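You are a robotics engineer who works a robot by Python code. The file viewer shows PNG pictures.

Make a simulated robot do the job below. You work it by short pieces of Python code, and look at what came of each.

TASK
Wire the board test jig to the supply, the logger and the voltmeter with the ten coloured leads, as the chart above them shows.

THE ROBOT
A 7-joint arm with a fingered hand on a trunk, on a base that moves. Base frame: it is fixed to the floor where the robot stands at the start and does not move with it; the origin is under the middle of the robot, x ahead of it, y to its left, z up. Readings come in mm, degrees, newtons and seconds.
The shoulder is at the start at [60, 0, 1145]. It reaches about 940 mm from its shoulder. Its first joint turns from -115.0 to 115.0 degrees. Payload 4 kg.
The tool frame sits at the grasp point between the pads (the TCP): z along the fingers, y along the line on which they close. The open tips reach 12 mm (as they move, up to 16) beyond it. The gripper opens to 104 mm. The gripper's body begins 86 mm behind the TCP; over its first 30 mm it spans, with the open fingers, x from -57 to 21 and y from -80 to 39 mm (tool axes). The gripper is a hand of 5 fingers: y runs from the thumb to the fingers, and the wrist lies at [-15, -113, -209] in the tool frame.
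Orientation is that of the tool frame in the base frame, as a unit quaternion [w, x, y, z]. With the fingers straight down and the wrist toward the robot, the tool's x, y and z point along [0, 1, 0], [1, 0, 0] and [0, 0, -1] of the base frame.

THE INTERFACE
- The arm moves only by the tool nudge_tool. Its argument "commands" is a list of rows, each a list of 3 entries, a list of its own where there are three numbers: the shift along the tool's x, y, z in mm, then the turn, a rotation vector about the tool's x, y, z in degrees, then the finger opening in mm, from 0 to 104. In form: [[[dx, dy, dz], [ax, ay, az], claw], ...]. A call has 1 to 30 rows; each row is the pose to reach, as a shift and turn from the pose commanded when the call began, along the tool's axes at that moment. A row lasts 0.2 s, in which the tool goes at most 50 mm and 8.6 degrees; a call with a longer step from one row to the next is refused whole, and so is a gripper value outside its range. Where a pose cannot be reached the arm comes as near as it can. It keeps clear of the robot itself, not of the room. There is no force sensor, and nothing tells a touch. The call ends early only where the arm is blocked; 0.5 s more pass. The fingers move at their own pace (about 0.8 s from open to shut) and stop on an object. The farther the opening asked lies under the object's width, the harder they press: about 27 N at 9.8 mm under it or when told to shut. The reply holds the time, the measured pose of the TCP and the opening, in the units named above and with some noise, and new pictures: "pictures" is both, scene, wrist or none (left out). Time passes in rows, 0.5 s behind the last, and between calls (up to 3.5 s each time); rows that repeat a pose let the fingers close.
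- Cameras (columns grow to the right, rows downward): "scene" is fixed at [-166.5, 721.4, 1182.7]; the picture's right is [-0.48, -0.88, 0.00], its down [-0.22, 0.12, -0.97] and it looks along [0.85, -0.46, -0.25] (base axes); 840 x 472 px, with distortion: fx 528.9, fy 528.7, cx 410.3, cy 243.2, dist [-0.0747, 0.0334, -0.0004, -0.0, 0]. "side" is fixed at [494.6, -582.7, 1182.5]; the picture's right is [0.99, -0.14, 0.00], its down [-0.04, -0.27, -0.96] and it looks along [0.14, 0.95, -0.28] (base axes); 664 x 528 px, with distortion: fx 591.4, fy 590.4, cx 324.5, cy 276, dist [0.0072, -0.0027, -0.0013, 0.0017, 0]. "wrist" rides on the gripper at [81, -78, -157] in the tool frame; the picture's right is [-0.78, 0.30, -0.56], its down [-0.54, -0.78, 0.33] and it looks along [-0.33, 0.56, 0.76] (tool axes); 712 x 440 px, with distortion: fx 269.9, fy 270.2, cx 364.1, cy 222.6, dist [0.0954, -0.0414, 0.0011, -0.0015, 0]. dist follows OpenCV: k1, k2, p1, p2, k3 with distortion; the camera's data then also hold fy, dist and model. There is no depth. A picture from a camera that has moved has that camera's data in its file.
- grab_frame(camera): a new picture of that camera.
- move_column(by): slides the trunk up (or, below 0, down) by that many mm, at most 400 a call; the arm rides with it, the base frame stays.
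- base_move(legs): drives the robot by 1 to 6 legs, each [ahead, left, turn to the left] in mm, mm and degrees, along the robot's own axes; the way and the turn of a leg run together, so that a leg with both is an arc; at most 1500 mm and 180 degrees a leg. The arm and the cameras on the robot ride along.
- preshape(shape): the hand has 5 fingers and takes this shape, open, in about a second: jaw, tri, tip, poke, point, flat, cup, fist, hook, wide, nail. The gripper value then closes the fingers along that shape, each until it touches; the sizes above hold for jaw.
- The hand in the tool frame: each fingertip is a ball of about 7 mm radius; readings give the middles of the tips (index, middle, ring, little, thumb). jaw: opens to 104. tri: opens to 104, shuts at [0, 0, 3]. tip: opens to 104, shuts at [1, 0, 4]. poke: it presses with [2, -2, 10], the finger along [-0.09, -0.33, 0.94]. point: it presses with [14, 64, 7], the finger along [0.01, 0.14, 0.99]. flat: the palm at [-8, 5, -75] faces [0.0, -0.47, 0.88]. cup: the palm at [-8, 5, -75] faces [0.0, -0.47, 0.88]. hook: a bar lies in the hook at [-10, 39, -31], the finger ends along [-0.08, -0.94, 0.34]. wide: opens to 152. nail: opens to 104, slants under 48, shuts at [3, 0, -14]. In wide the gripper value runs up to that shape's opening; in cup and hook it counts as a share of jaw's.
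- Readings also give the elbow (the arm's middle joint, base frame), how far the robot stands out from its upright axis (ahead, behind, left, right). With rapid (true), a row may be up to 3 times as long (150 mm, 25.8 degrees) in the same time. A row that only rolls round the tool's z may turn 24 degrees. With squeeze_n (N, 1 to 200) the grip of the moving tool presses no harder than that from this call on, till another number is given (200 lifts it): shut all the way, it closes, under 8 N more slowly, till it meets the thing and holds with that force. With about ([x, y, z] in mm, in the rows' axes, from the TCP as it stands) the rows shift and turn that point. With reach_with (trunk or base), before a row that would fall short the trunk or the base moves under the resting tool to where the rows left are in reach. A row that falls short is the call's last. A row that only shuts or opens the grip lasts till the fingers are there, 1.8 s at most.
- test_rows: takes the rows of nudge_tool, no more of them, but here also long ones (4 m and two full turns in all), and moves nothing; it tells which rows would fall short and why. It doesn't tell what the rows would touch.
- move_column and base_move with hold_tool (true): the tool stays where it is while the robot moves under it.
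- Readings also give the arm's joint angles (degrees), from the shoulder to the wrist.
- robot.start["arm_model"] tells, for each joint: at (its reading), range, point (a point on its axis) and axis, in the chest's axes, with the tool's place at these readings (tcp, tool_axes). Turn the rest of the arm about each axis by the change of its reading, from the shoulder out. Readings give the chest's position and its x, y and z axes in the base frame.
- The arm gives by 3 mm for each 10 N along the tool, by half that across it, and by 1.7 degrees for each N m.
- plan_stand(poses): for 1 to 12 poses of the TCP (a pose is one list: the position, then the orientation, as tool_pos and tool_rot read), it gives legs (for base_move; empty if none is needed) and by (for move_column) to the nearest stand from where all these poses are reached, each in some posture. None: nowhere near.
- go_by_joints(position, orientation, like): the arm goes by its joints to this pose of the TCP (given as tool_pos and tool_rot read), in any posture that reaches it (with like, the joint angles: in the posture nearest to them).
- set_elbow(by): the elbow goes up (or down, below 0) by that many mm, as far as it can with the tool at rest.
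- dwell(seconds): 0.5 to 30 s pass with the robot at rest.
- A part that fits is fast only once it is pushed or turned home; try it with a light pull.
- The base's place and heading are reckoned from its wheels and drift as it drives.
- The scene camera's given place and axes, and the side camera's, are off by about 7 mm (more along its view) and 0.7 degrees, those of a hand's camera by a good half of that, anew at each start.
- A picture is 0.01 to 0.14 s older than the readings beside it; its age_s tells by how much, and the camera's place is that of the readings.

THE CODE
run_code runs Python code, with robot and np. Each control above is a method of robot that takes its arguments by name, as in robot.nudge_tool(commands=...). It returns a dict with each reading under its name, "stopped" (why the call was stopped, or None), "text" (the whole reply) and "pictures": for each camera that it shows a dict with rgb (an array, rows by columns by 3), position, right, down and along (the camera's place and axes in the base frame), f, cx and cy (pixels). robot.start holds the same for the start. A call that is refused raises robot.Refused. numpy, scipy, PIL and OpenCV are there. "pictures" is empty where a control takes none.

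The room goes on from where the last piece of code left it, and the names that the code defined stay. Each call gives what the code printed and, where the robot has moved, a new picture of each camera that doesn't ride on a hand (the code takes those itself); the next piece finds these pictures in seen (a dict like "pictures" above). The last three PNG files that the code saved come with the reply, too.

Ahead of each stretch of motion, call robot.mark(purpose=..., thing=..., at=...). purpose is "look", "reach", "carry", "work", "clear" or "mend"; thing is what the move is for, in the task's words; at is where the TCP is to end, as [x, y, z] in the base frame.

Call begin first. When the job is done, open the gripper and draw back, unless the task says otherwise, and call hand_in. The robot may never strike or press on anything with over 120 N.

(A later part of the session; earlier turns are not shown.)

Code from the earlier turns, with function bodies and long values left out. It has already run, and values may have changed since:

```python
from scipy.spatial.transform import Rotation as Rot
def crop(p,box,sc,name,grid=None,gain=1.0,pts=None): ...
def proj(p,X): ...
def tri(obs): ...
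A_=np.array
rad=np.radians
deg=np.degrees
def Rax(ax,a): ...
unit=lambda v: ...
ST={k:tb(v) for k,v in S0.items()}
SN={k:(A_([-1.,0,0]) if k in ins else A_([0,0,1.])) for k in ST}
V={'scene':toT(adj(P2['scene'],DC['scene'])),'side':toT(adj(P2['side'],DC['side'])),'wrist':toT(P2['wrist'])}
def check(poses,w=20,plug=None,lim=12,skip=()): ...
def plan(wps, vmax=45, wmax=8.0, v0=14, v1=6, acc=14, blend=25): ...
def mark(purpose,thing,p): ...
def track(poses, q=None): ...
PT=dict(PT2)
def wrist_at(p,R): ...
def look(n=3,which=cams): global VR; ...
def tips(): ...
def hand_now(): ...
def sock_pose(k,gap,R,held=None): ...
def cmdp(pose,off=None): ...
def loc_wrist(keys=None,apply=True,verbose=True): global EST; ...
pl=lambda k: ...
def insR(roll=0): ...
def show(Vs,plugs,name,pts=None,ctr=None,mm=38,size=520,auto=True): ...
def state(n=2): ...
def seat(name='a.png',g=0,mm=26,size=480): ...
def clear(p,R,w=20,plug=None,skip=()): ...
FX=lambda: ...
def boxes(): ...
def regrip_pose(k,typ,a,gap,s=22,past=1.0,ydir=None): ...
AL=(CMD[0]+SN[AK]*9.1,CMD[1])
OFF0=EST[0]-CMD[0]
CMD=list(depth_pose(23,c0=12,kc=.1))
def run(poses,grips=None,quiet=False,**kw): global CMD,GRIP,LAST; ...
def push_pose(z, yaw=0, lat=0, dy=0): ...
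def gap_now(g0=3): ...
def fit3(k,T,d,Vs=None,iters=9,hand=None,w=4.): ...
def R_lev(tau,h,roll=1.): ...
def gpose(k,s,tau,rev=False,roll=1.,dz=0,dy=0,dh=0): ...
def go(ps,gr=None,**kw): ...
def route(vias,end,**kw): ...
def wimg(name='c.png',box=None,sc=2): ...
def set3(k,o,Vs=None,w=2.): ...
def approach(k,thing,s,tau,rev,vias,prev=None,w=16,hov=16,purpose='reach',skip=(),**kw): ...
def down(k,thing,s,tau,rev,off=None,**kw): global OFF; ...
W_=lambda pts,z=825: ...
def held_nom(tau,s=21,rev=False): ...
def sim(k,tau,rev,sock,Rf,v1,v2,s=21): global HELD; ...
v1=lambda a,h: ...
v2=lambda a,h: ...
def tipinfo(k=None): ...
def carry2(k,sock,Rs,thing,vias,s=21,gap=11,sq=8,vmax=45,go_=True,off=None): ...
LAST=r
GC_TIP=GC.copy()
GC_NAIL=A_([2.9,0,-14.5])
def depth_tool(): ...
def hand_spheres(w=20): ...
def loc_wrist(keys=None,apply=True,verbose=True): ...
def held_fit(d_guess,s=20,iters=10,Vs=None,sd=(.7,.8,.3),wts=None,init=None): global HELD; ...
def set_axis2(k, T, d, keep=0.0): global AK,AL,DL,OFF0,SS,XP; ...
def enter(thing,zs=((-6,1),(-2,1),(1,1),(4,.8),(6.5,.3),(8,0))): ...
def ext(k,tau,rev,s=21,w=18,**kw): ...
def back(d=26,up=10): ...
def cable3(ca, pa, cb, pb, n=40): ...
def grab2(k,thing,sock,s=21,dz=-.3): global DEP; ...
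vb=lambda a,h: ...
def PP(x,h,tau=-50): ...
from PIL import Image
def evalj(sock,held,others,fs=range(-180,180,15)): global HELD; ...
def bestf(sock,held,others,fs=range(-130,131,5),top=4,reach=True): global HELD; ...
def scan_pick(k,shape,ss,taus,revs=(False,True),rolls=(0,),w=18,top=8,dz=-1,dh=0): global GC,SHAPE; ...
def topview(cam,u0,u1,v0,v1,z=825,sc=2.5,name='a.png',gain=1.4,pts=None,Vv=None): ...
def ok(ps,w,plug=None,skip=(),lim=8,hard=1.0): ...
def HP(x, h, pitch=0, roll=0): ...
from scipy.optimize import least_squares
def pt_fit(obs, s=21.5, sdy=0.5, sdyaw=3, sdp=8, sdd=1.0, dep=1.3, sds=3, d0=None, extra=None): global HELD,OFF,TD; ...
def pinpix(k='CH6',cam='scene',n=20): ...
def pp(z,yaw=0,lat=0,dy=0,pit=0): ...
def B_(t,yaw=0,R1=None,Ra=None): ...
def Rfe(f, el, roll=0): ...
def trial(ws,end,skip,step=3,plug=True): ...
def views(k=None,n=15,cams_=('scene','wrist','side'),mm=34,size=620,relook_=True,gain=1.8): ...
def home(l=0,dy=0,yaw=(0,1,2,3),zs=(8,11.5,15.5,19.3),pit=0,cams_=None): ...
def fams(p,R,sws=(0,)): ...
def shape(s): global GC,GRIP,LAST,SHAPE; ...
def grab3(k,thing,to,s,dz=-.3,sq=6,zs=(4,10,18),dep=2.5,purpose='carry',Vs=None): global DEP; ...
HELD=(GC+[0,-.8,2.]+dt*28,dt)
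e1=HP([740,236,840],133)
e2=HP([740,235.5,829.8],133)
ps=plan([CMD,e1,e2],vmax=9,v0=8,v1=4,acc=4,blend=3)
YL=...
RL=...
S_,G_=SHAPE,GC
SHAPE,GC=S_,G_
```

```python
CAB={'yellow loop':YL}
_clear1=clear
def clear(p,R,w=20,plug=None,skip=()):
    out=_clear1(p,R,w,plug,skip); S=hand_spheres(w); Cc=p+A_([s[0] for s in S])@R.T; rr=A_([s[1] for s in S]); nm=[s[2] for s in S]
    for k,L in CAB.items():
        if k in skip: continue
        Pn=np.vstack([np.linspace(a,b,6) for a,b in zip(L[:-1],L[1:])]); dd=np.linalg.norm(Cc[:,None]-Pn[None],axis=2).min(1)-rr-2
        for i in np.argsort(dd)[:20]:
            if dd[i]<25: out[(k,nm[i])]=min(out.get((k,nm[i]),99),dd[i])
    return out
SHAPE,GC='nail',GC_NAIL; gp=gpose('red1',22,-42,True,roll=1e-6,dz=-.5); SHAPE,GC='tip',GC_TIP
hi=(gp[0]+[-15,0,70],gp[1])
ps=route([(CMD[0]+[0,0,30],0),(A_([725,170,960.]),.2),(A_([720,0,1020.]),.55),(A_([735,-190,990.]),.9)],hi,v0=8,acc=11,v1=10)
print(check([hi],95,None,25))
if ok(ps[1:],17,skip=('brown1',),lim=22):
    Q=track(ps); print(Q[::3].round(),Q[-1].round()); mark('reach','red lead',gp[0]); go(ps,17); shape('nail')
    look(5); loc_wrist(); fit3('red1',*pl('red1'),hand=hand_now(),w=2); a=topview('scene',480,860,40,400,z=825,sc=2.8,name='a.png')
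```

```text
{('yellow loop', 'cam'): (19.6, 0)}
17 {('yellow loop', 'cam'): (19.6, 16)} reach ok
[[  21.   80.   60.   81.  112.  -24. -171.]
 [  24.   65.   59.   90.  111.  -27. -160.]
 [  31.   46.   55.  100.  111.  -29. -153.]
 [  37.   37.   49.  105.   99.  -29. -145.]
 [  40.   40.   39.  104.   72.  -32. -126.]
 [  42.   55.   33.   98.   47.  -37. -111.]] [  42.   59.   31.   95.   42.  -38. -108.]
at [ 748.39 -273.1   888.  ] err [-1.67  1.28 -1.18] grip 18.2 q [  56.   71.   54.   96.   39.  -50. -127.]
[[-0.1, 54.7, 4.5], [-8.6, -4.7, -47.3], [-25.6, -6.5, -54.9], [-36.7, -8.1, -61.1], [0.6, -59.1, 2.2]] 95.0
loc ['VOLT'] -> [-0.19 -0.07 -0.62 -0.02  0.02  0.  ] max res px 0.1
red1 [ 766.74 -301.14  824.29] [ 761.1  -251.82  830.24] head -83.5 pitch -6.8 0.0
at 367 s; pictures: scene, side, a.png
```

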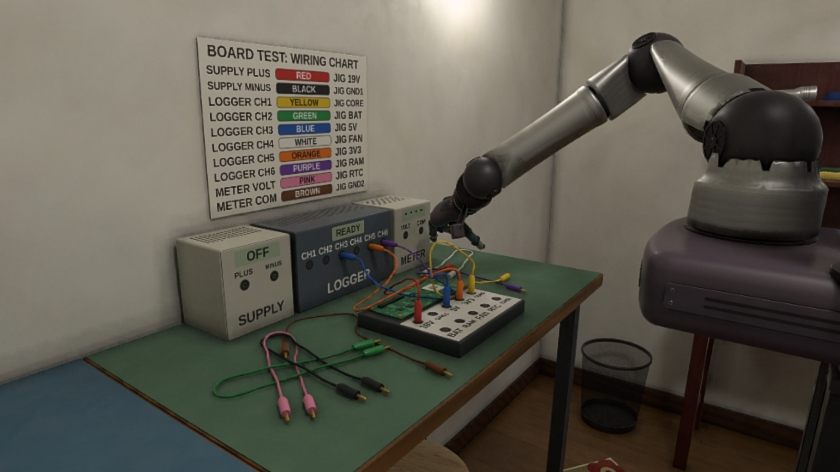

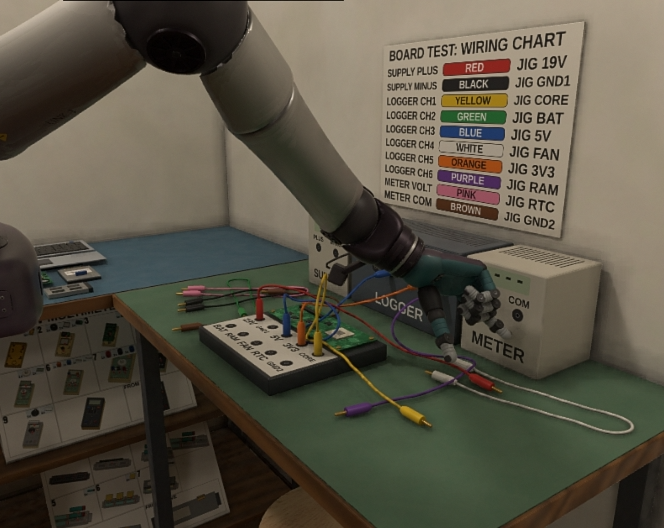

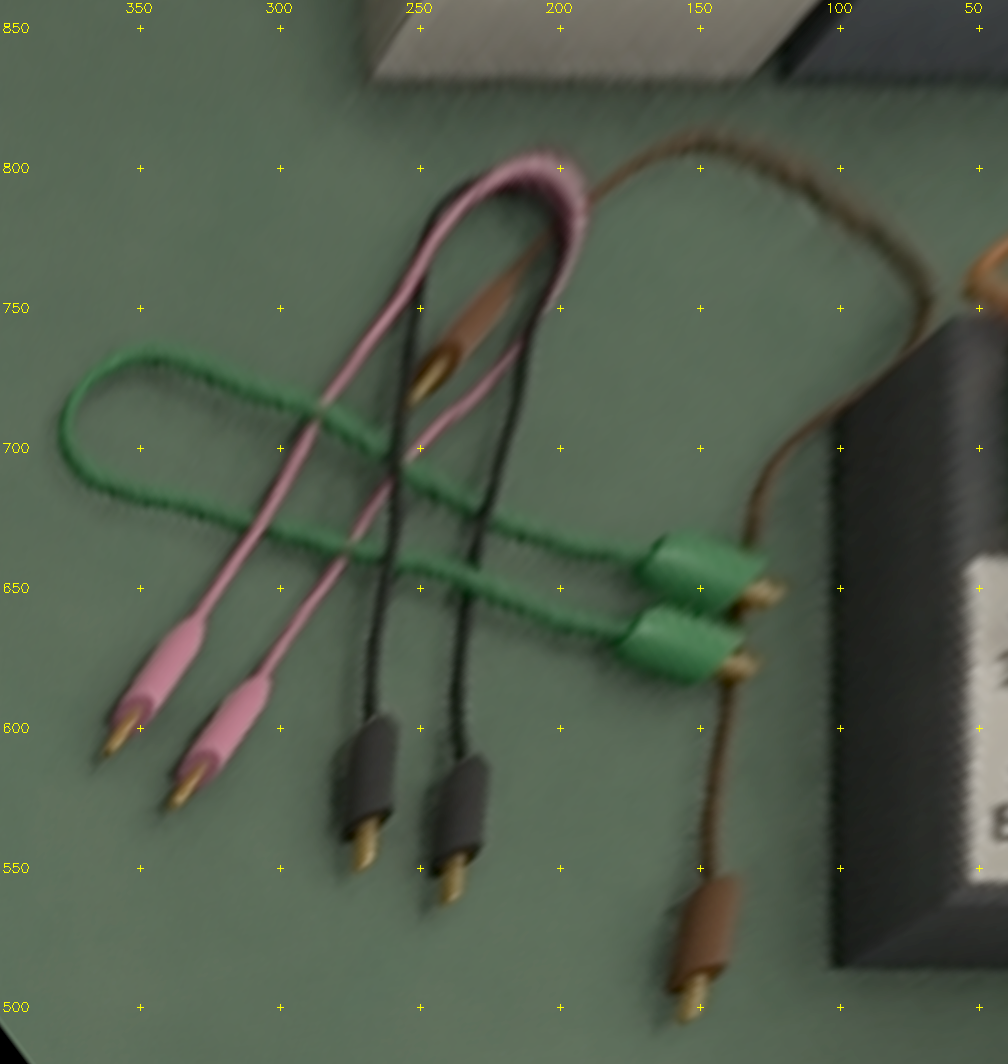

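```python
OFF=A_([0,0,-.7]); gp=gpose('red1',22,-42,True,roll=1e-6,dz=-.5); hp=cmdp((gp[0]+[0,0,16],gp[1]))
m1=(hp[0]+[-3,0,24],hp[1]); r=run(plan([CMD,m1],vmax=14,v0=8,v1=8,acc=4),52); print(r['fingertips'],r['grip_width']); look(2); crop(np.clip(V['side']['rgb'],0,255).astype('uint8'),(410,290,540,400),7,'b.png',grid=10,gain=1.5)
r=run(plan([CMD,hp],vmax=8,v0=6,v1=5,acc=3),18); print(r['fingertips'],r['grip_width'])
look(4); loc_wrist(); print(EST[0]-CMD[0]); T,d=fit3('red1',*pl('red1'),hand=hand_now(),w=2); show(V,[(T,d)],'a.png',tips(),mm=40,size=450)
```

```text
at [ 761.84 -276.09  859.3 ] err [ 0.92  0.33 -1.06] grip 53.7 q [  55.   75.   53.   92.   36.  -49. -127.]
[[-0.6, 30.1, -11.7], [-9.3, -3.7, -49.3], [-25.5, -7.9, -57.3], [-35.9, -7.8, -63.2], [0.2, -31.9, -10.1]] 53.7
at [ 764.26 -276.6   836.9 ] err [ 0.34 -0.18  0.54] grip 18.6 q [  54.   79.   52.   90.   33.  -49. -126.]
[[3.2, 15.2, -14.4], [-8.7, -3.8, -47.0], [-25.7, -6.8, -55.7], [-35.5, -8.0, -62.0], [2.6, -18.5, -15.5]] 18.6
loc ['VOLT'] -> [ 0.09  0.17 -0.95 -0.04  0.03  0.  ] max res px 0.1
[ 0.5  -0.59 -0.9 ]
red1 [ 767.47 -299.83  823.71] [ 759.66 -251.17  832.15] head -80.9 pitch -9.7 0.0
at 370 s; pictures: scene, side, b.png, a.png
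```

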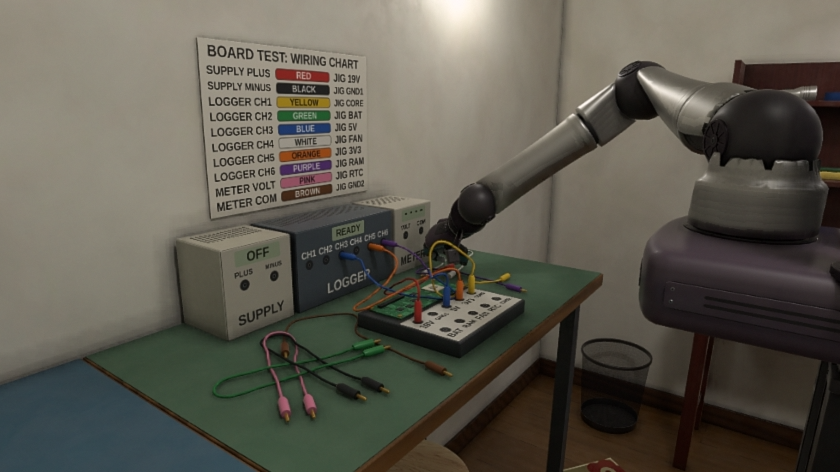

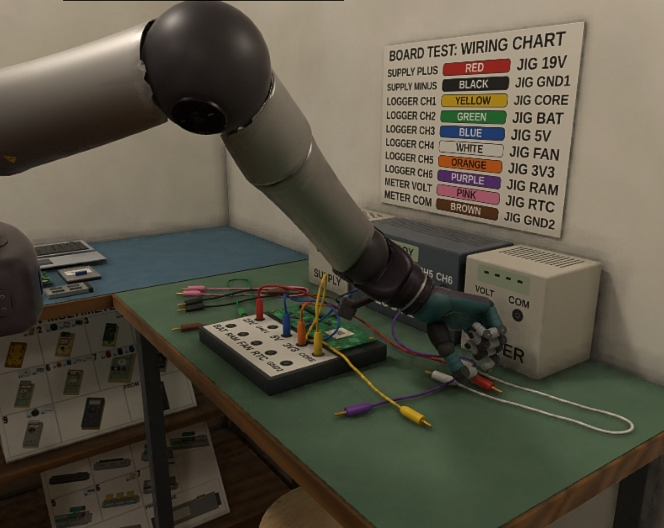

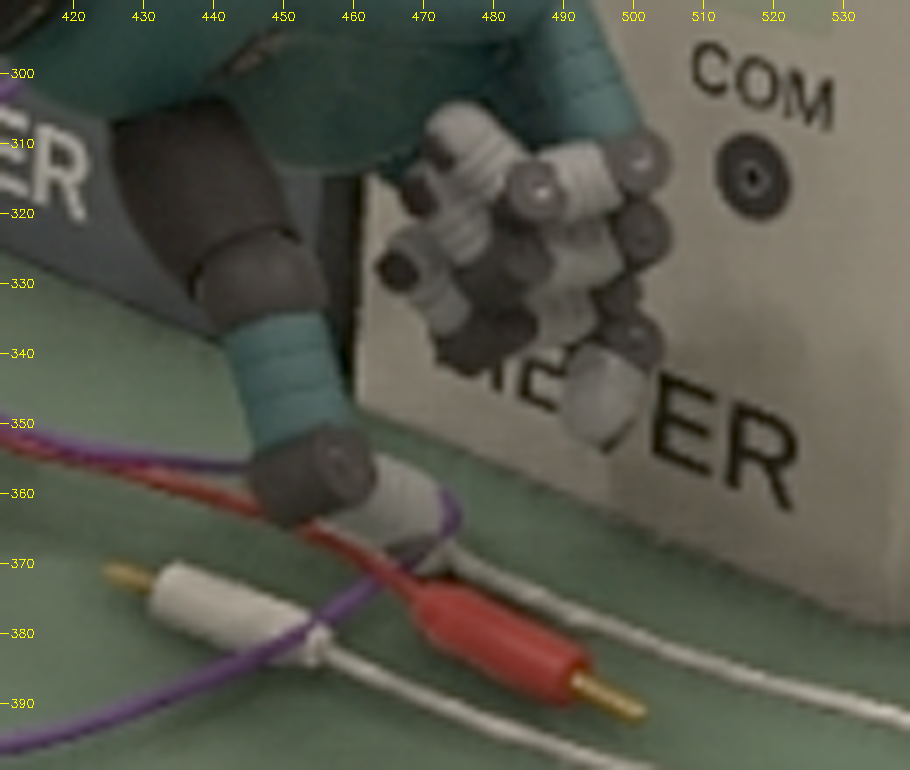

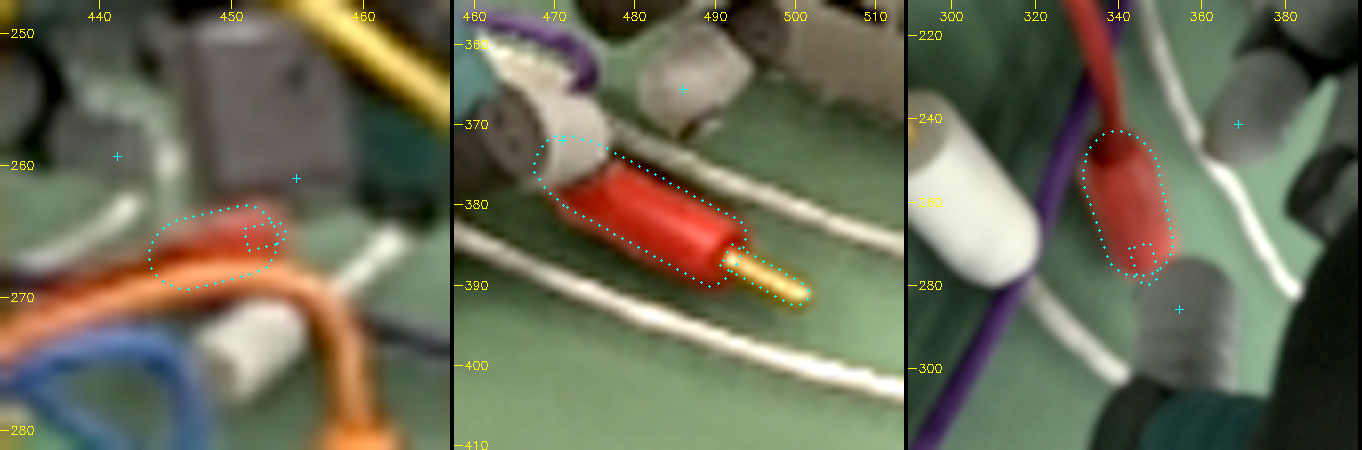

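```python
down('red1','red lead',21.5,-42,True,roll=1e-6,dz=-1.0,dh=-1)
ft=tips()
if ft[:,2].mean()<831: print(grab2('red1','red lead','PLUS',s=21.5,dz=-.2))
```

```text
give [-0.51  1.27  0.64] tips z [829.37 831.03] lateral [-16.23  17.76] s [22.28 23.36] span 34.0 [  3.1  16.5 -14.1   2.1 -17.5 -15.4]
lifted: span 22.6 grip 7.4
dir [ 0.17 -0.98 -0.12] pitch 48.7 yaw 1.9 step 0.10 [0.22 0.27 0.11 0.52 0.11] s [21.55 22.6 ] past axis [-0.42 -0.74] y [ 10.42 -12.18]
depth 0.8
True
at 374 s; pictures: scene, side, a.png
```

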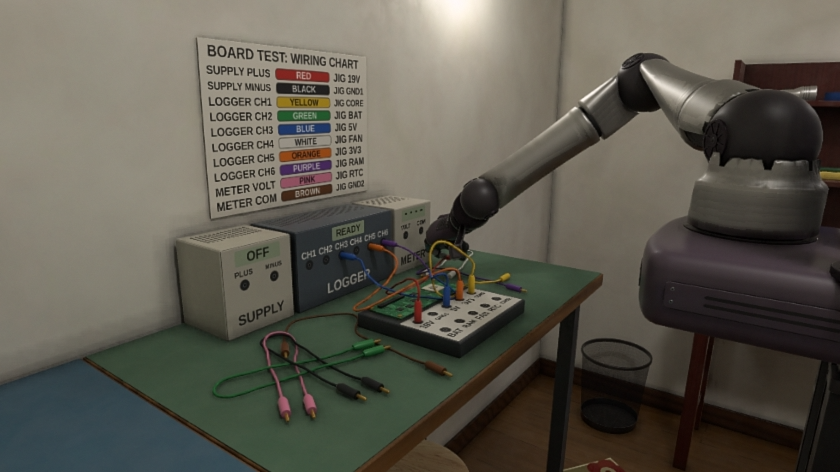

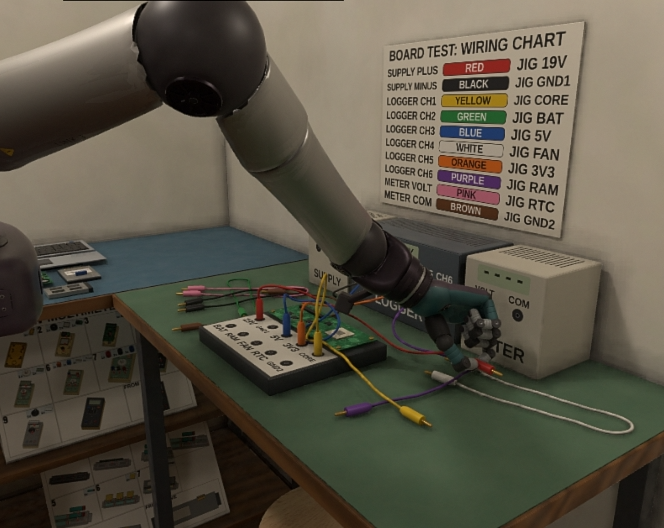

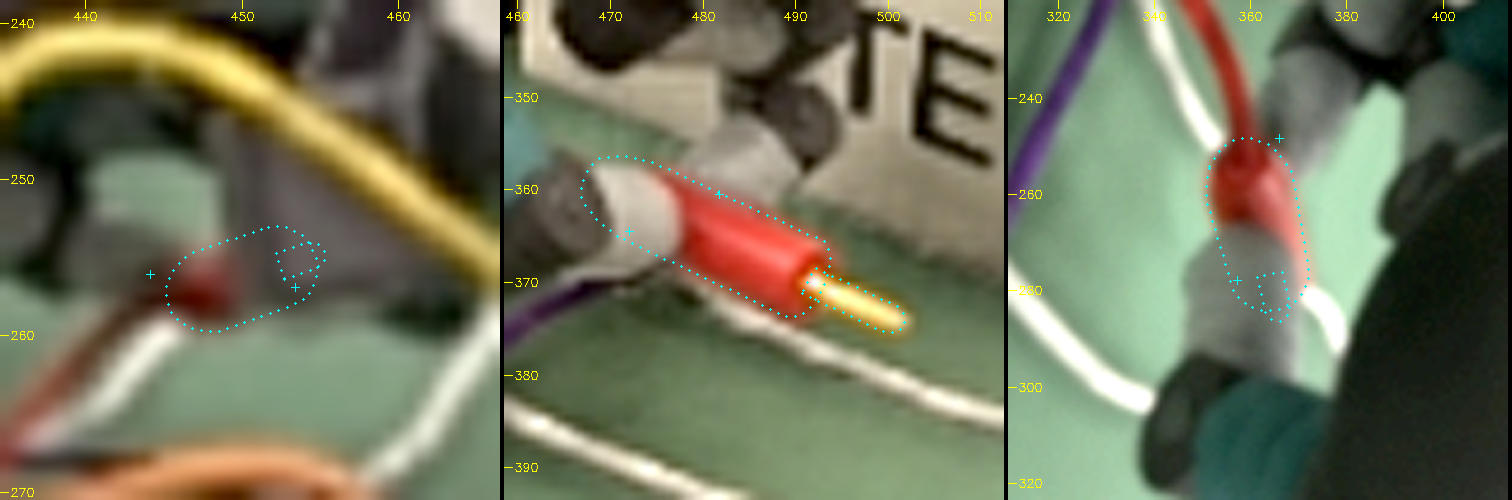

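```python
look(20); loc_wrist(); T,d=held_fit(EST[1]@HELD[1],s=22,sd=(1,2.5,.3),iters=14,Vs={c:V[c] for c in('side','wrist')}); print(HELD,depth_tool()); WREF=V['wrist']['rgb'].copy(); HREF=HELD
crop(np.clip(V['side']['rgb'],0,255).astype('uint8'),(465,345,510,385),20,'a.png',grid=5,gain=1.5,pts=proj(V['side'],A_([T-d*x for x in (0,15,50)])))
def Rins(roll=0,beta=None):
    # insertion pose at a panel, with the hand at the angle beta whatever the plug's pitch in it
    R=insR(roll)
    if beta is not None:
        b=deg(np.arcsin(HELD[1][2])); sg=1 if HELD[1][0]>0 else -1
        for s_ in (1,-1):
            R2=Rax(R[:,1],s_*(beta-b))@R
            if abs(deg(np.arcsin(R2[0,2]))-beta)<1.5: return R2
    return R
Rs=Rins(0,51); hov=cmdp(sock_pose('PLUS',10,Rs),A_([0,0,0.])); print(check([sock_pose('PLUS',-15,Rs)],10,None,15))
ws=[HP([750,-240,935],-78),HP([725,-130,1050],-55),HP([720,20,1075],-30),HP([750,160,1000],-8),(hov[0]+[-14,-8,30],Rs)]
ps=trial(ws,hov,('red1',),3)
```

```text
loc ['VOLT'] -> [-0.14 -0.26 -0.64 -0.01  0.02 -0.  ] max res px 0.0
dir [ 0.16 -0.98 -0.11] pitch 48.5 yaw 1.5 step 0.00 [0.21 0.25 0.11 0.5  0.11] s [21.76 22.63] past axis [-0.32 -0.84] y [ 10.72 -11.88]
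(array([-21.58,  -0.82,  14.22]), array([-0.66,  0.03,  0.75])) 0.7644092136334001
{('instr', 'lit'): (6.9, 0), ('instr', 'ring'): (8.9, 0), ('instr', 'index'): (14.8, 0)}
20 {('yellow loop', 'cam'): (6.4, 1), ('instr', 'pin'): (9.3, 19)} reach ok
[[  54.   75.   51.   93.   34.  -47. -125.]
 [  54.   62.   53.  103.   38.  -49. -126.]
 [  57.   43.   58.  114.   43.  -33. -129.]
 [  55.   39.   66.  117.   43.  -23. -135.]
 [  41.   49.   63.  113.   33.  -20. -137.]
 [  28.   65.   58.  101.   19.  -17. -140.]
 [  23.   76.   58.   92.   13.  -16. -143.]
 [  22.   77.   57.   92.   12.  -16. -142.]]
max step [5. 6. 4. 5. 7. 6. 4.]
at 374 s; pictures: scene, side, a.png
```

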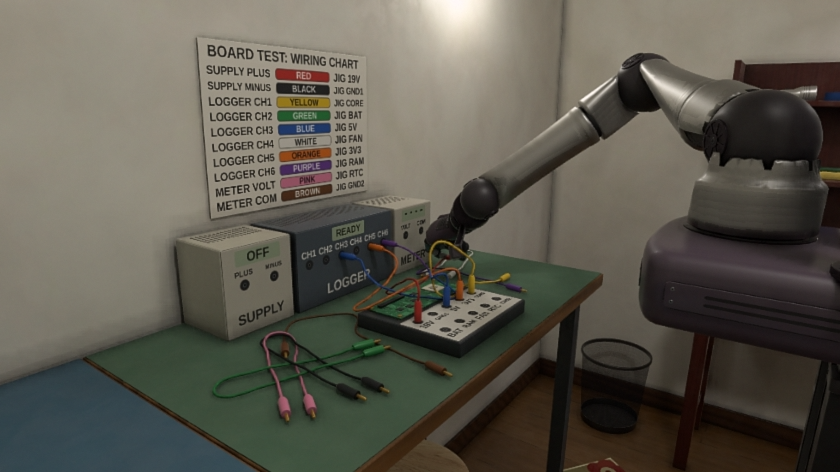

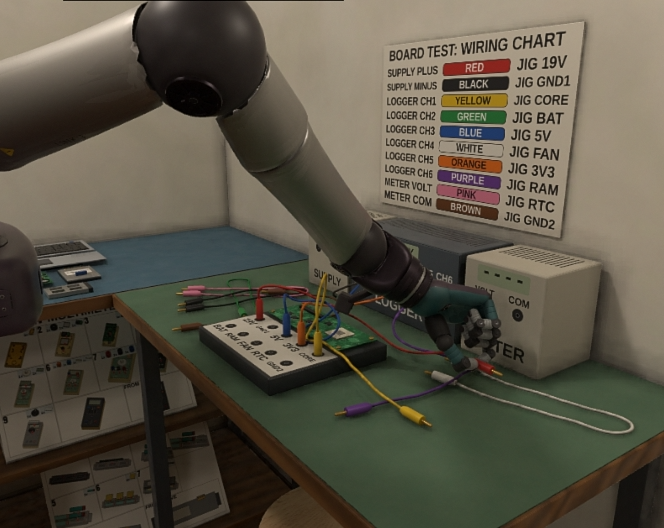

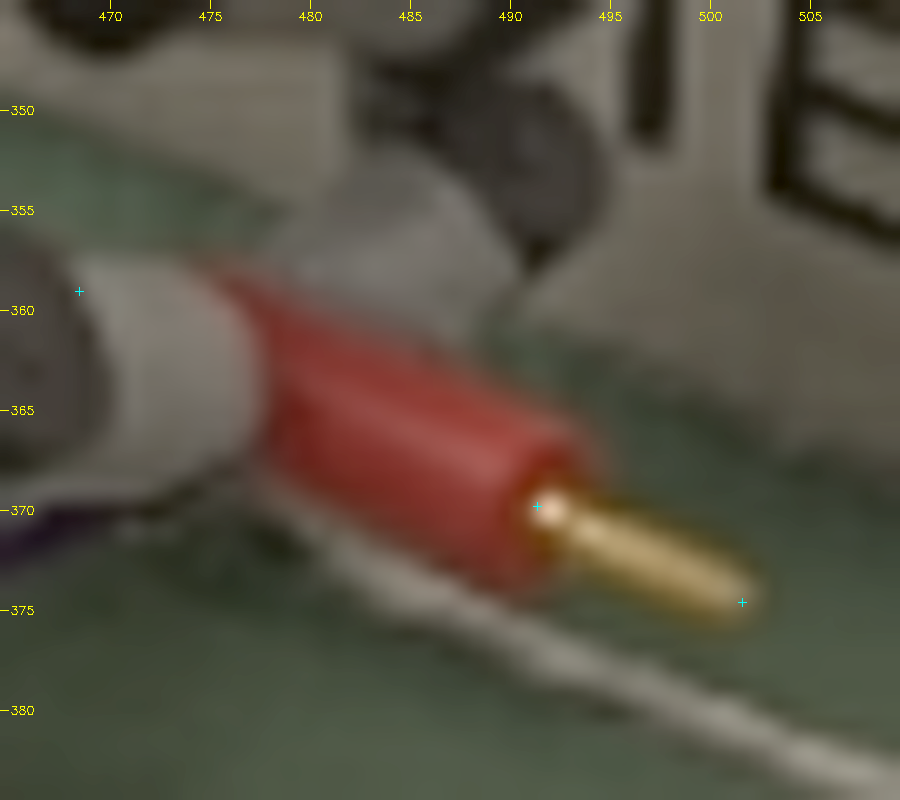

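```python
ws=[HP([760,-262,935],-80),HP([728,-140,1050],-55),HP([720,20,1075],-30),HP([750,160,1000],-8),(hov[0]+[-14,-8,30],Rs)]
ps=plan([CMD]+ws+[hov],v0=12,v1=4,acc=10)
if ok(ps,10,HELD,('red1',),lim=14):
    PT.pop('red1'); mark('carry','red lead',sock_pose('PLUS',-15,Rs)[0]); go(ps,0); views('PLUS',cams_=('scene','side'),mm=36)
    Image.fromarray(np.hstack([crop(np.clip(w,0,255).astype('uint8'),(335,225,385,295),10,None,grid=5,gain=1.9) for w in (WREF,V['wrist']['rgb'])])).save('c.png')
    p,R=EST; print(p+R@HELD[0]-ST['PLUS'],R@HELD[1],LAST['fingertips'][0],LAST['fingertips'][4])
```

```text
20 {('instr', 'pin'): (9.3, 19)} reach ok
at [803.44 229.13 898.4 ] err [1.   0.98 1.73] grip 7.4 q [  24.   77.   59.   93.   15.  -16. -146.]
loc ['MINUS'] -> [-0.11 -0.69 -1.39  0.03  0.02 -0.01] max res px 0.1
scene [[248.4, 286.1], [254.5, 288.4], [269.3, 294.0], [244.4, 284.6]]
side [[313.9, 247.7], [307.7, 249.1], [292.9, 252.3], [318.1, 246.9]]
[-10.23   0.13  -0.39] [ 1.   -0.    0.04] [3.0, 9.9, -13.5] [2.3, -12.7, -14.5]
at 379 s; pictures: scene, side, a.png, b.png, c.png
```

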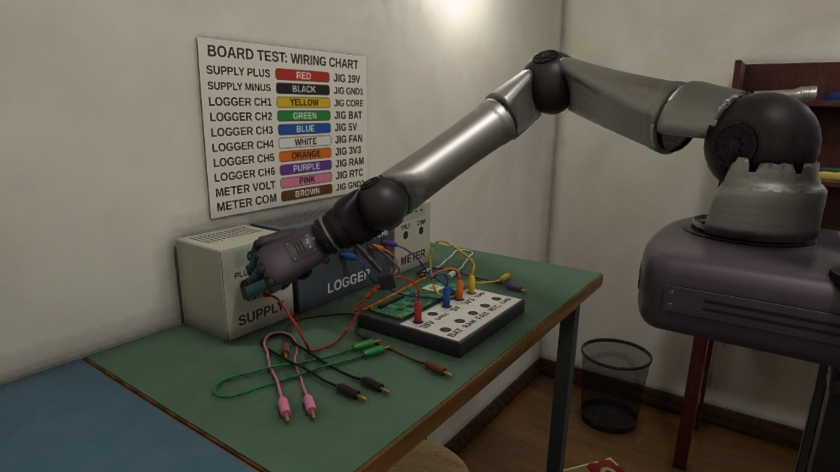

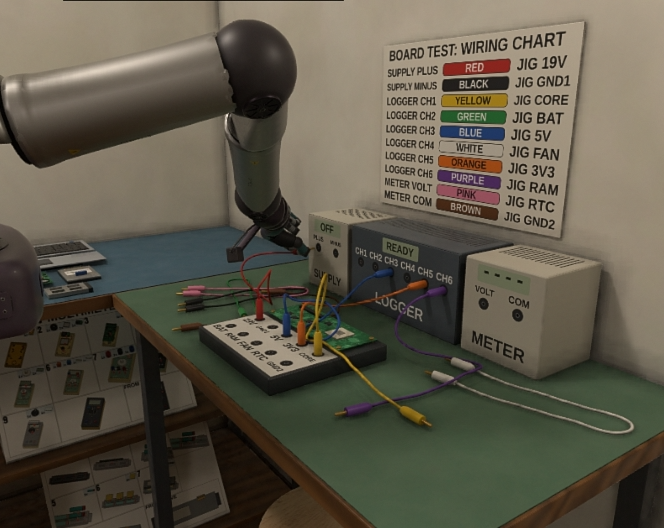

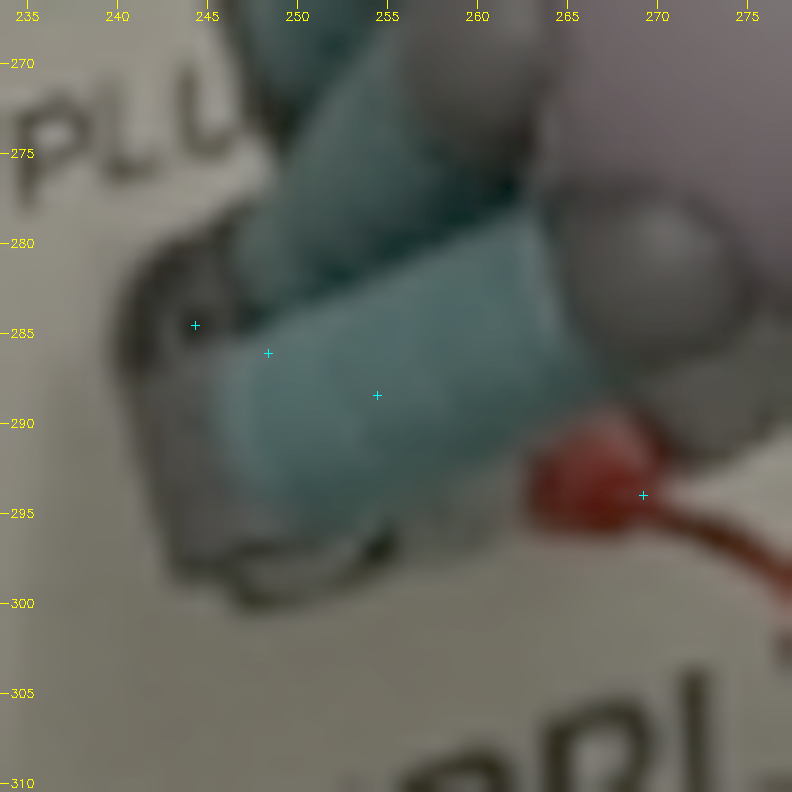

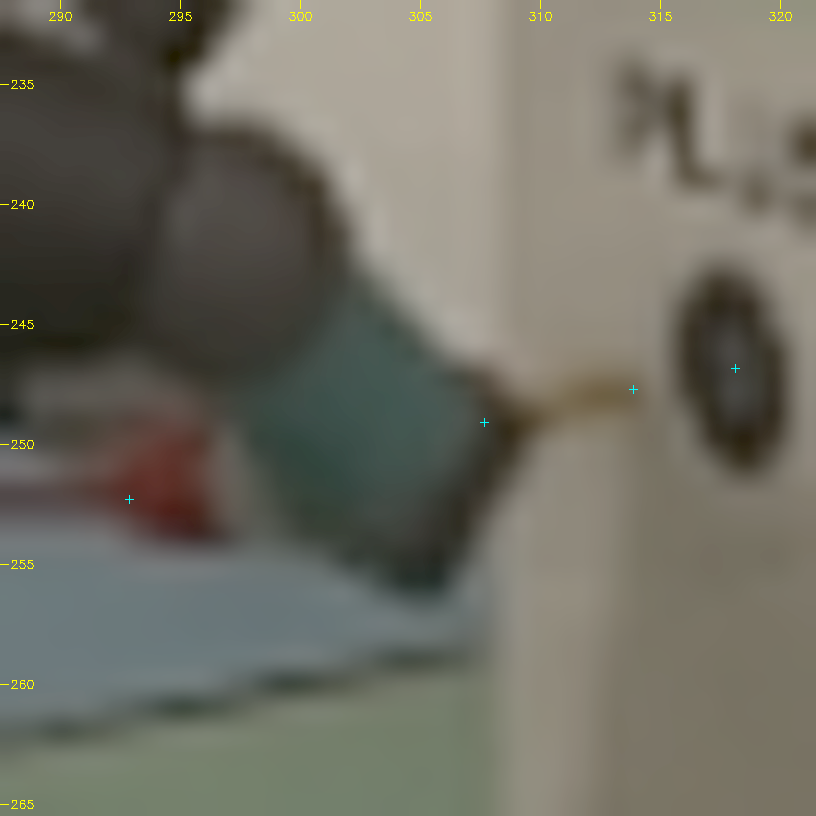

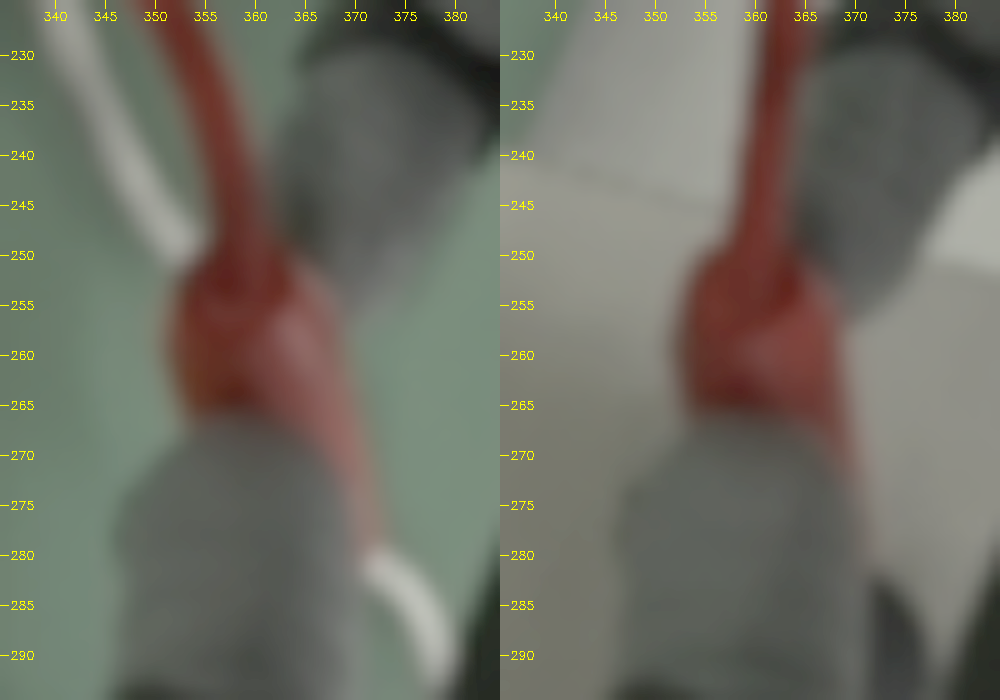

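```python
def pt_fit2(obs,sdh=.7,sdx=(.5,.4,.5,6,1.),edges=()):
    # small changes of the held pose (depth, y, slide, pitch, yaw) and of the hand's place, from picked points
    global HELD,TD,OFF,EST
    p,R=EST; d0=R@HELD[1]; T0=p+R@HELD[0]; y=unit(R[:,1]-(R[:,1]@d0)*d0); zt=unit(np.cross(d0,y)); zt*=np.sign(zt@R[:,2]); L=(T0-p-R@GC)@d0; m=T0-d0*L
    def mk(x):
        d=unit(d0+zt*np.tan(rad(x[3]))+y*np.tan(rad(x[4]))); return m+zt*x[0]+y*x[1]+d*(L+x[2]),d
    def rs(x):
        T,d=mk(x); o=[(proj(V[c],T-d*l+(0 if c=='wrist' else x[5:]))[0]-uv)/sd for c,l,uv,sd in obs]
        return np.r_[np.concatenate(o),x[:5]/A_(sdx),x[5:]/sdh]
    r=least_squares(rs,np.zeros(8)); T,d=mk(r.x); C=np.linalg.inv(r.jac.T@r.jac); f_=lambda x:mk(x)[0]+x[5:]
    J=A_([(f_(r.x+e*1e-3)-f_(r.x))/1e-3 for e in np.eye(8)]).T
    print('x',r.x,'res',r.fun[:2*len(obs)],'tip sd',np.sqrt(np.diag(J@C@J.T))); HELD=((T-p)@R,d@R); EST=(p+r.x[5:],R); V['wrist']=wrist_at(*EST); TD=(T+r.x[5:],d); OFF=EST[0]-CMD[0]; return TD
def pix(cam,x0,y0,w=14,h=8):
    im=V[cam]['rgb'].astype(float); print('   ',np.arange(x0,x0+w))
    for y in range(y0,y0+h): print(y,(im[y,x0:x0+w,0]-im[y,x0:x0+w,2]).round().astype(int), im[y,x0:x0+w].mean(1).round().astype(int))
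pix('side',308,243,14,9)
p,R=EST; print(proj(V['wrist'],A_([p+R@(HREF[0]-HREF[1]*x) for x in (50,15)])))
```

```text
[308 309 310 311 312 313 314 315 316 317 318 319 320 321]
243 [22 23 23 23 23 23 22 21 17 14 13 16 20 22] [103  89  89  88  88  87  86  83  73  37  34  61  91  94]
244 [22 22 23 23 23 23 21 19 14 10  9 12 17 21] [103  88  88  86  88  87  85  78  43  15  14  26  72  94]
245 [22 24 23 23 23 23 21 16 12  7  6  9 14 19] [105  88  86  84  84  84  82  74  25  14  16  18  58  92]
246 [22 23 25 26 26 25 22 17 11  6  5  7 12 18] [98 92 85 82 80 80 79 69 21 15 26 17 30 83]
247 [19 24 27 30 31 29 25 18 11  6  4  6 11 17] [53 83 82 74 66 62 63 67 22 12 22 19 22 79]
248 [14 22 28 33 33 32 26 19 12  8  4  5 10 17] [25 48 61 55 45 41 46 60 31 13 24 19 20 77]
249 [ 8 16 25 29 30 28 24 18 14  9  6  7 11 17] [17 18 34 55 59 60 55 57 53 15 14 13 20 74]
250 [ 6 13 19 23 23 22 21 18 15 11  9 10 13 17] [15 19 58 78 76 70 59 56 62 27 10 11 34 75]
251 [ 8 13 17 19 21 20 19 18 17 14 13 12 15 19] [15 36 73 81 78 72 62 57 61 56 29 27 55 76]
[[358.57 253.35]
 [364.03 276.96]]
at 379 s; pictures: none, as the robot has not moved
```

```python
T,d=pt_fit2([('side',0,(314.4,247.6),.3),('side',50,(292.9,251.6),.6),('scene',50,(269,293.8),.6),('wrist',50,(360.1,253.2),.5),('wrist',15,(362.4,277),(.5,3))])
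print(T-ST['PLUS'],d); set_axis2('PLUS',T,d,keep=4)
def enter2(thing,zs=((-5,1),(-2,1),(1,1),(4,.8)),n=8):
    global WREF
    WREF=V['wrist']['rgb'].copy(); mark('work',thing,push_pose(15)[0]); ps=[(push_pose(z)[0]+DL*f,AL[1]) for z,f in zs]
    a=deg(Rot.from_matrix(AL[1]@CMD[1].T).magnitude())
    if a>7: ps=plan([CMD,ps[0]],wmax=6,vmax=20,v0=20,v1=20)[:-1]+ps
    run(ps,0,quiet=True); state(n); seat(g=15-zs[-1][0])
    box=(335,225,385,295) if HELD[1][0]<0 else (300,225,395,295)
    Image.fromarray(np.hstack([crop(np.clip(w,0,255).astype('uint8'),box,10 if HELD[1][0]<0 else 7,None,grid=5,gain=1.9) for w in (WREF,V['wrist']['rgb'])])).save('c.png')
enter2('red lead',zs=((-5,1),(-2,1),(1,1),(3,.9),(5,.6)))
```

```text
x [-0.16  0.08  0.1   2.18 -0.8   0.36  0.04  0.67] res [-0.62  1.48  0.13  0.04 -0.21 -0.98 -0.89  0.21  1.24  0.02] tip sd [0.52 0.78 0.53]
[-9.75 -0.27 -1.  ] [ 1.   -0.02  0.  ]
s 22.8 turn [-0.01 -0.    0.87] DL [-0.    0.   -0.19] {('instr', 'lit'): (7.4, 0), ('instr', 'ring'): (9.6, 0)}
  give 3.1 (lat 0.4, y 0.4) tips over panel [35.89 37.42] past axis [ 1.22 -0.72] y [ 11.97 -11.03]
at 380 s; pictures: scene, side, a.png, c.png
```

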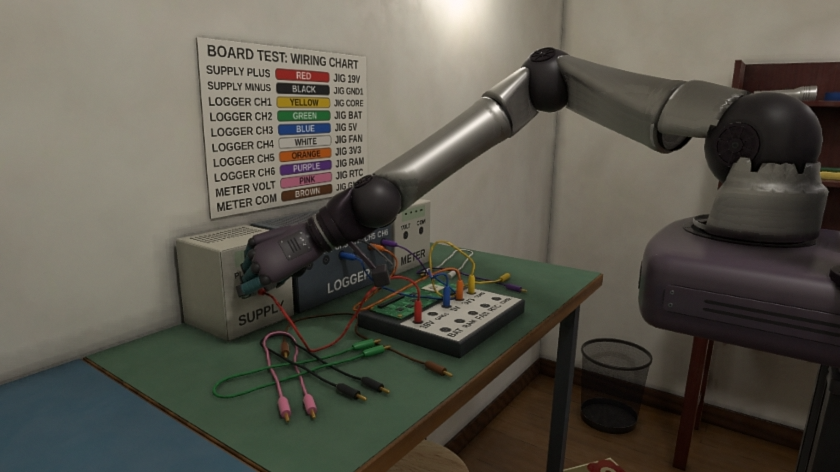

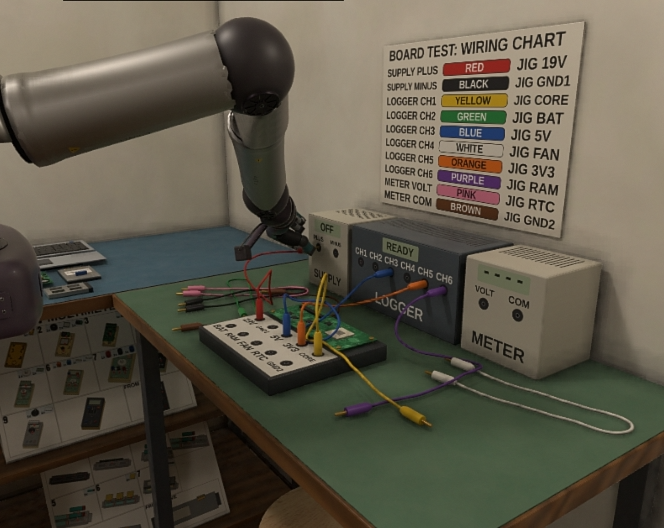

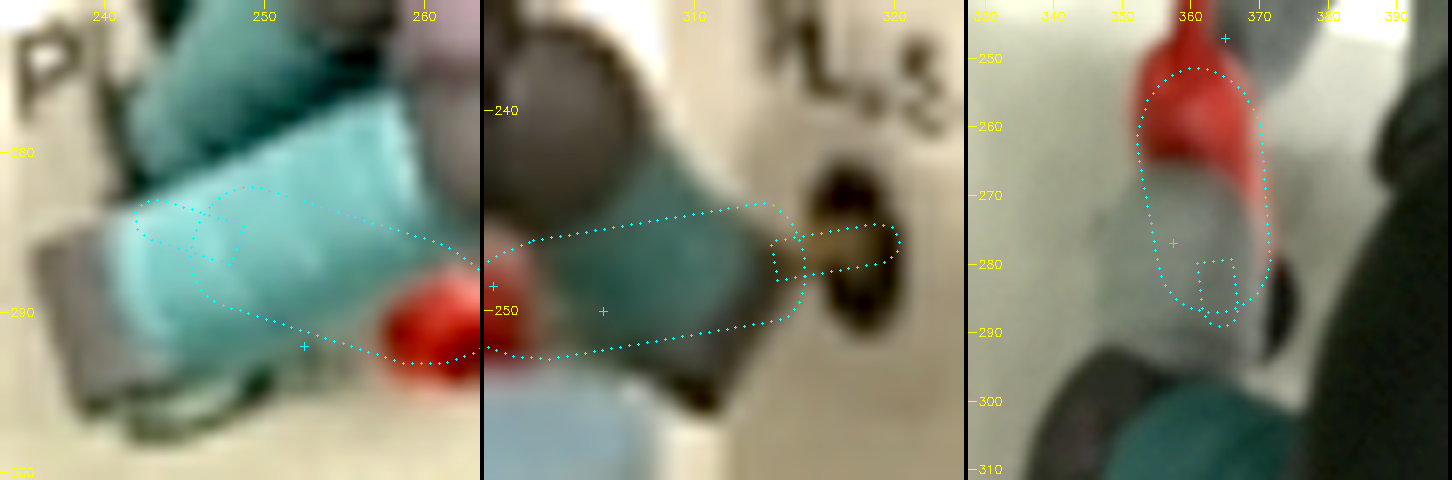

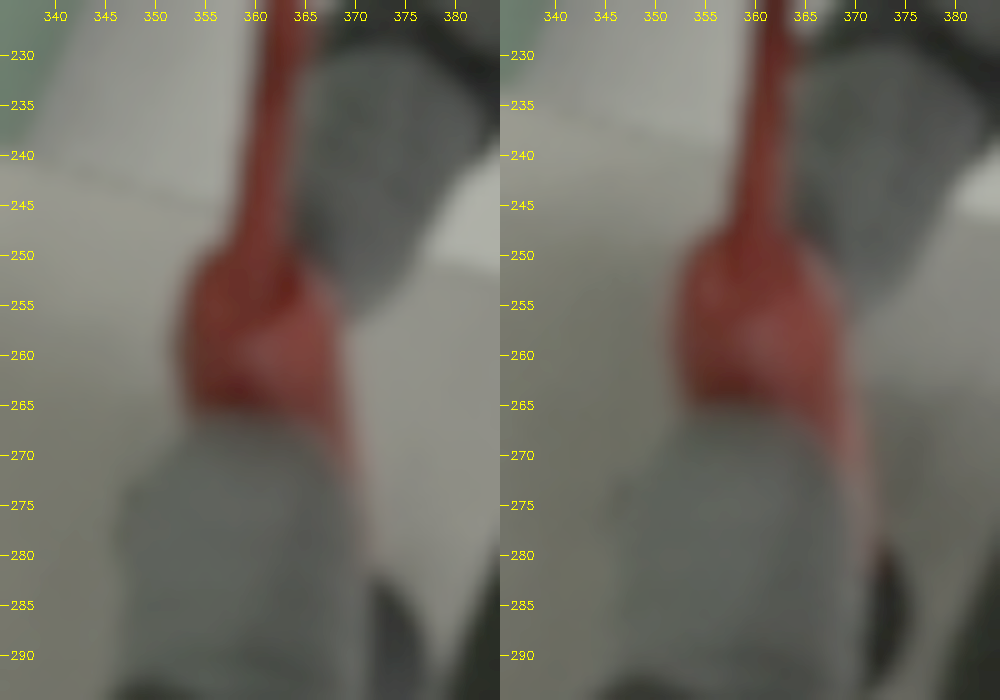

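```python
look(25); loc_wrist(); print(EST[0]-CMD[0],OFF0,LAST['fingertips'][0],LAST['fingertips'][4]); pix('side',311,242,12,10)
P_=A_([ST['PLUS']+SN['PLUS']*x for x in (0,15,50)])
crop(np.clip(V['side']['rgb'],0,255).astype('uint8'),(290,232,326,262),28,'a.png',grid=5,gain=1.8,pts=proj(V['side'],P_))
crop(np.clip(V['wrist']['rgb'],0,255).astype('uint8'),(338,235,390,305),14,'b.png',grid=5,gain=1.9,pts=proj(V['wrist'],P_))
crop(np.clip(V['scene']['rgb'],0,255).astype('uint8'),(235,275,275,305),26,'c.png',grid=5,gain=1.8,pts=proj(V['scene'],P_))
for c in V: print(c,proj(V[c],P_).round(1).tolist(),A_([proj(V[c],P_[0]+e)[0]-proj(V[c],P_[0])[0] for e in np.eye(3)]).round(2).tolist(),A_([proj(V[c],P_[2]+e)[0]-proj(V[c],P_[2])[0] for e in np.eye(3)]).round(2).tolist())
```

```text
loc ['MINUS'] -> [-0.01 -1.92 -0.67  0.02  0.01 -0.01] max res px 0.1
[-3.02  0.66 -0.05] [0.12 0.23 0.32] [4.0, 10.2, -13.6] [3.1, -12.8, -16.0]
    [311 312 313 314 315 316 317 318 319 320 321 322]
242 [17 18 17 17 16 15 13 13 14 16 17 18] [77 68 57 54 53 53 46 46 52 61 73 78]
243 [11 15 16 16 15 13 11 10 12 15 16 18] [76 66 53 53 54 47 21 19 35 54 63 69]
244 [ 5 11 14 15 14 12 10  8 10 13 16 18] [57 66 54 53 51 27  8  6 13 41 57 61]
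245 [-2  5 11 14 16 15 13 12 10 12 15 17] [35 40 51 52 52 19  8  9 10 34 57 59]
246 [-6  0  6 13 18 19 18 16 12 11 14 16] [32 31 30 40 46 28 25 24 14 15 50 57]
247 [-8 -2  5 12 18 20 19 15 11 11 13 16] [32 31 23 22 31 30 25 23 13 10 47 55]
248 [-7 -3  4  9 14 15 14 11  8  9 13 15] [31 29 20 16 22 25 11 17 11 10 47 54]
249 [-5  0  4  9 12 13 10  8  7  9 13 15] [31 24 18 17 33 41 10  9  8 12 45 50]
250 [-2  2  7  9 12 12 10  8  8 10 13 16] [27 19 16 24 42 47 19  8  9 23 47 50]
251 [ 2  5  9 12 14 14 13 11 11 13 14 16] [20 17 19 37 49 49 44 22 20 39 50 50]
scene [[244.4, 284.6], [250.4, 286.5], [264.9, 291.0]] [[-0.4, -0.12], [-0.52, 0.16], [-0.05, -0.6]] [[-0.43, -0.13], [-0.52, 0.17], [-0.04, -0.62]]
side [[318.1, 246.9], [312.0, 247.9], [297.3, 250.4]] [[0.41, -0.07], [-0.28, -0.09], [-0.0, -0.48]] [[0.43, -0.07], [-0.27, -0.1], [-0.01, -0.49]]
wrist [[364.1, 285.0], [363.1, 276.7], [360.1, 252.6]] [[0.06, 0.52], [0.39, -1.2], [1.25, 0.35]] [[0.1, 0.8], [0.5, -1.37], [1.54, 0.39]]
at 380 s; pictures: a.png, b.png, c.png
```

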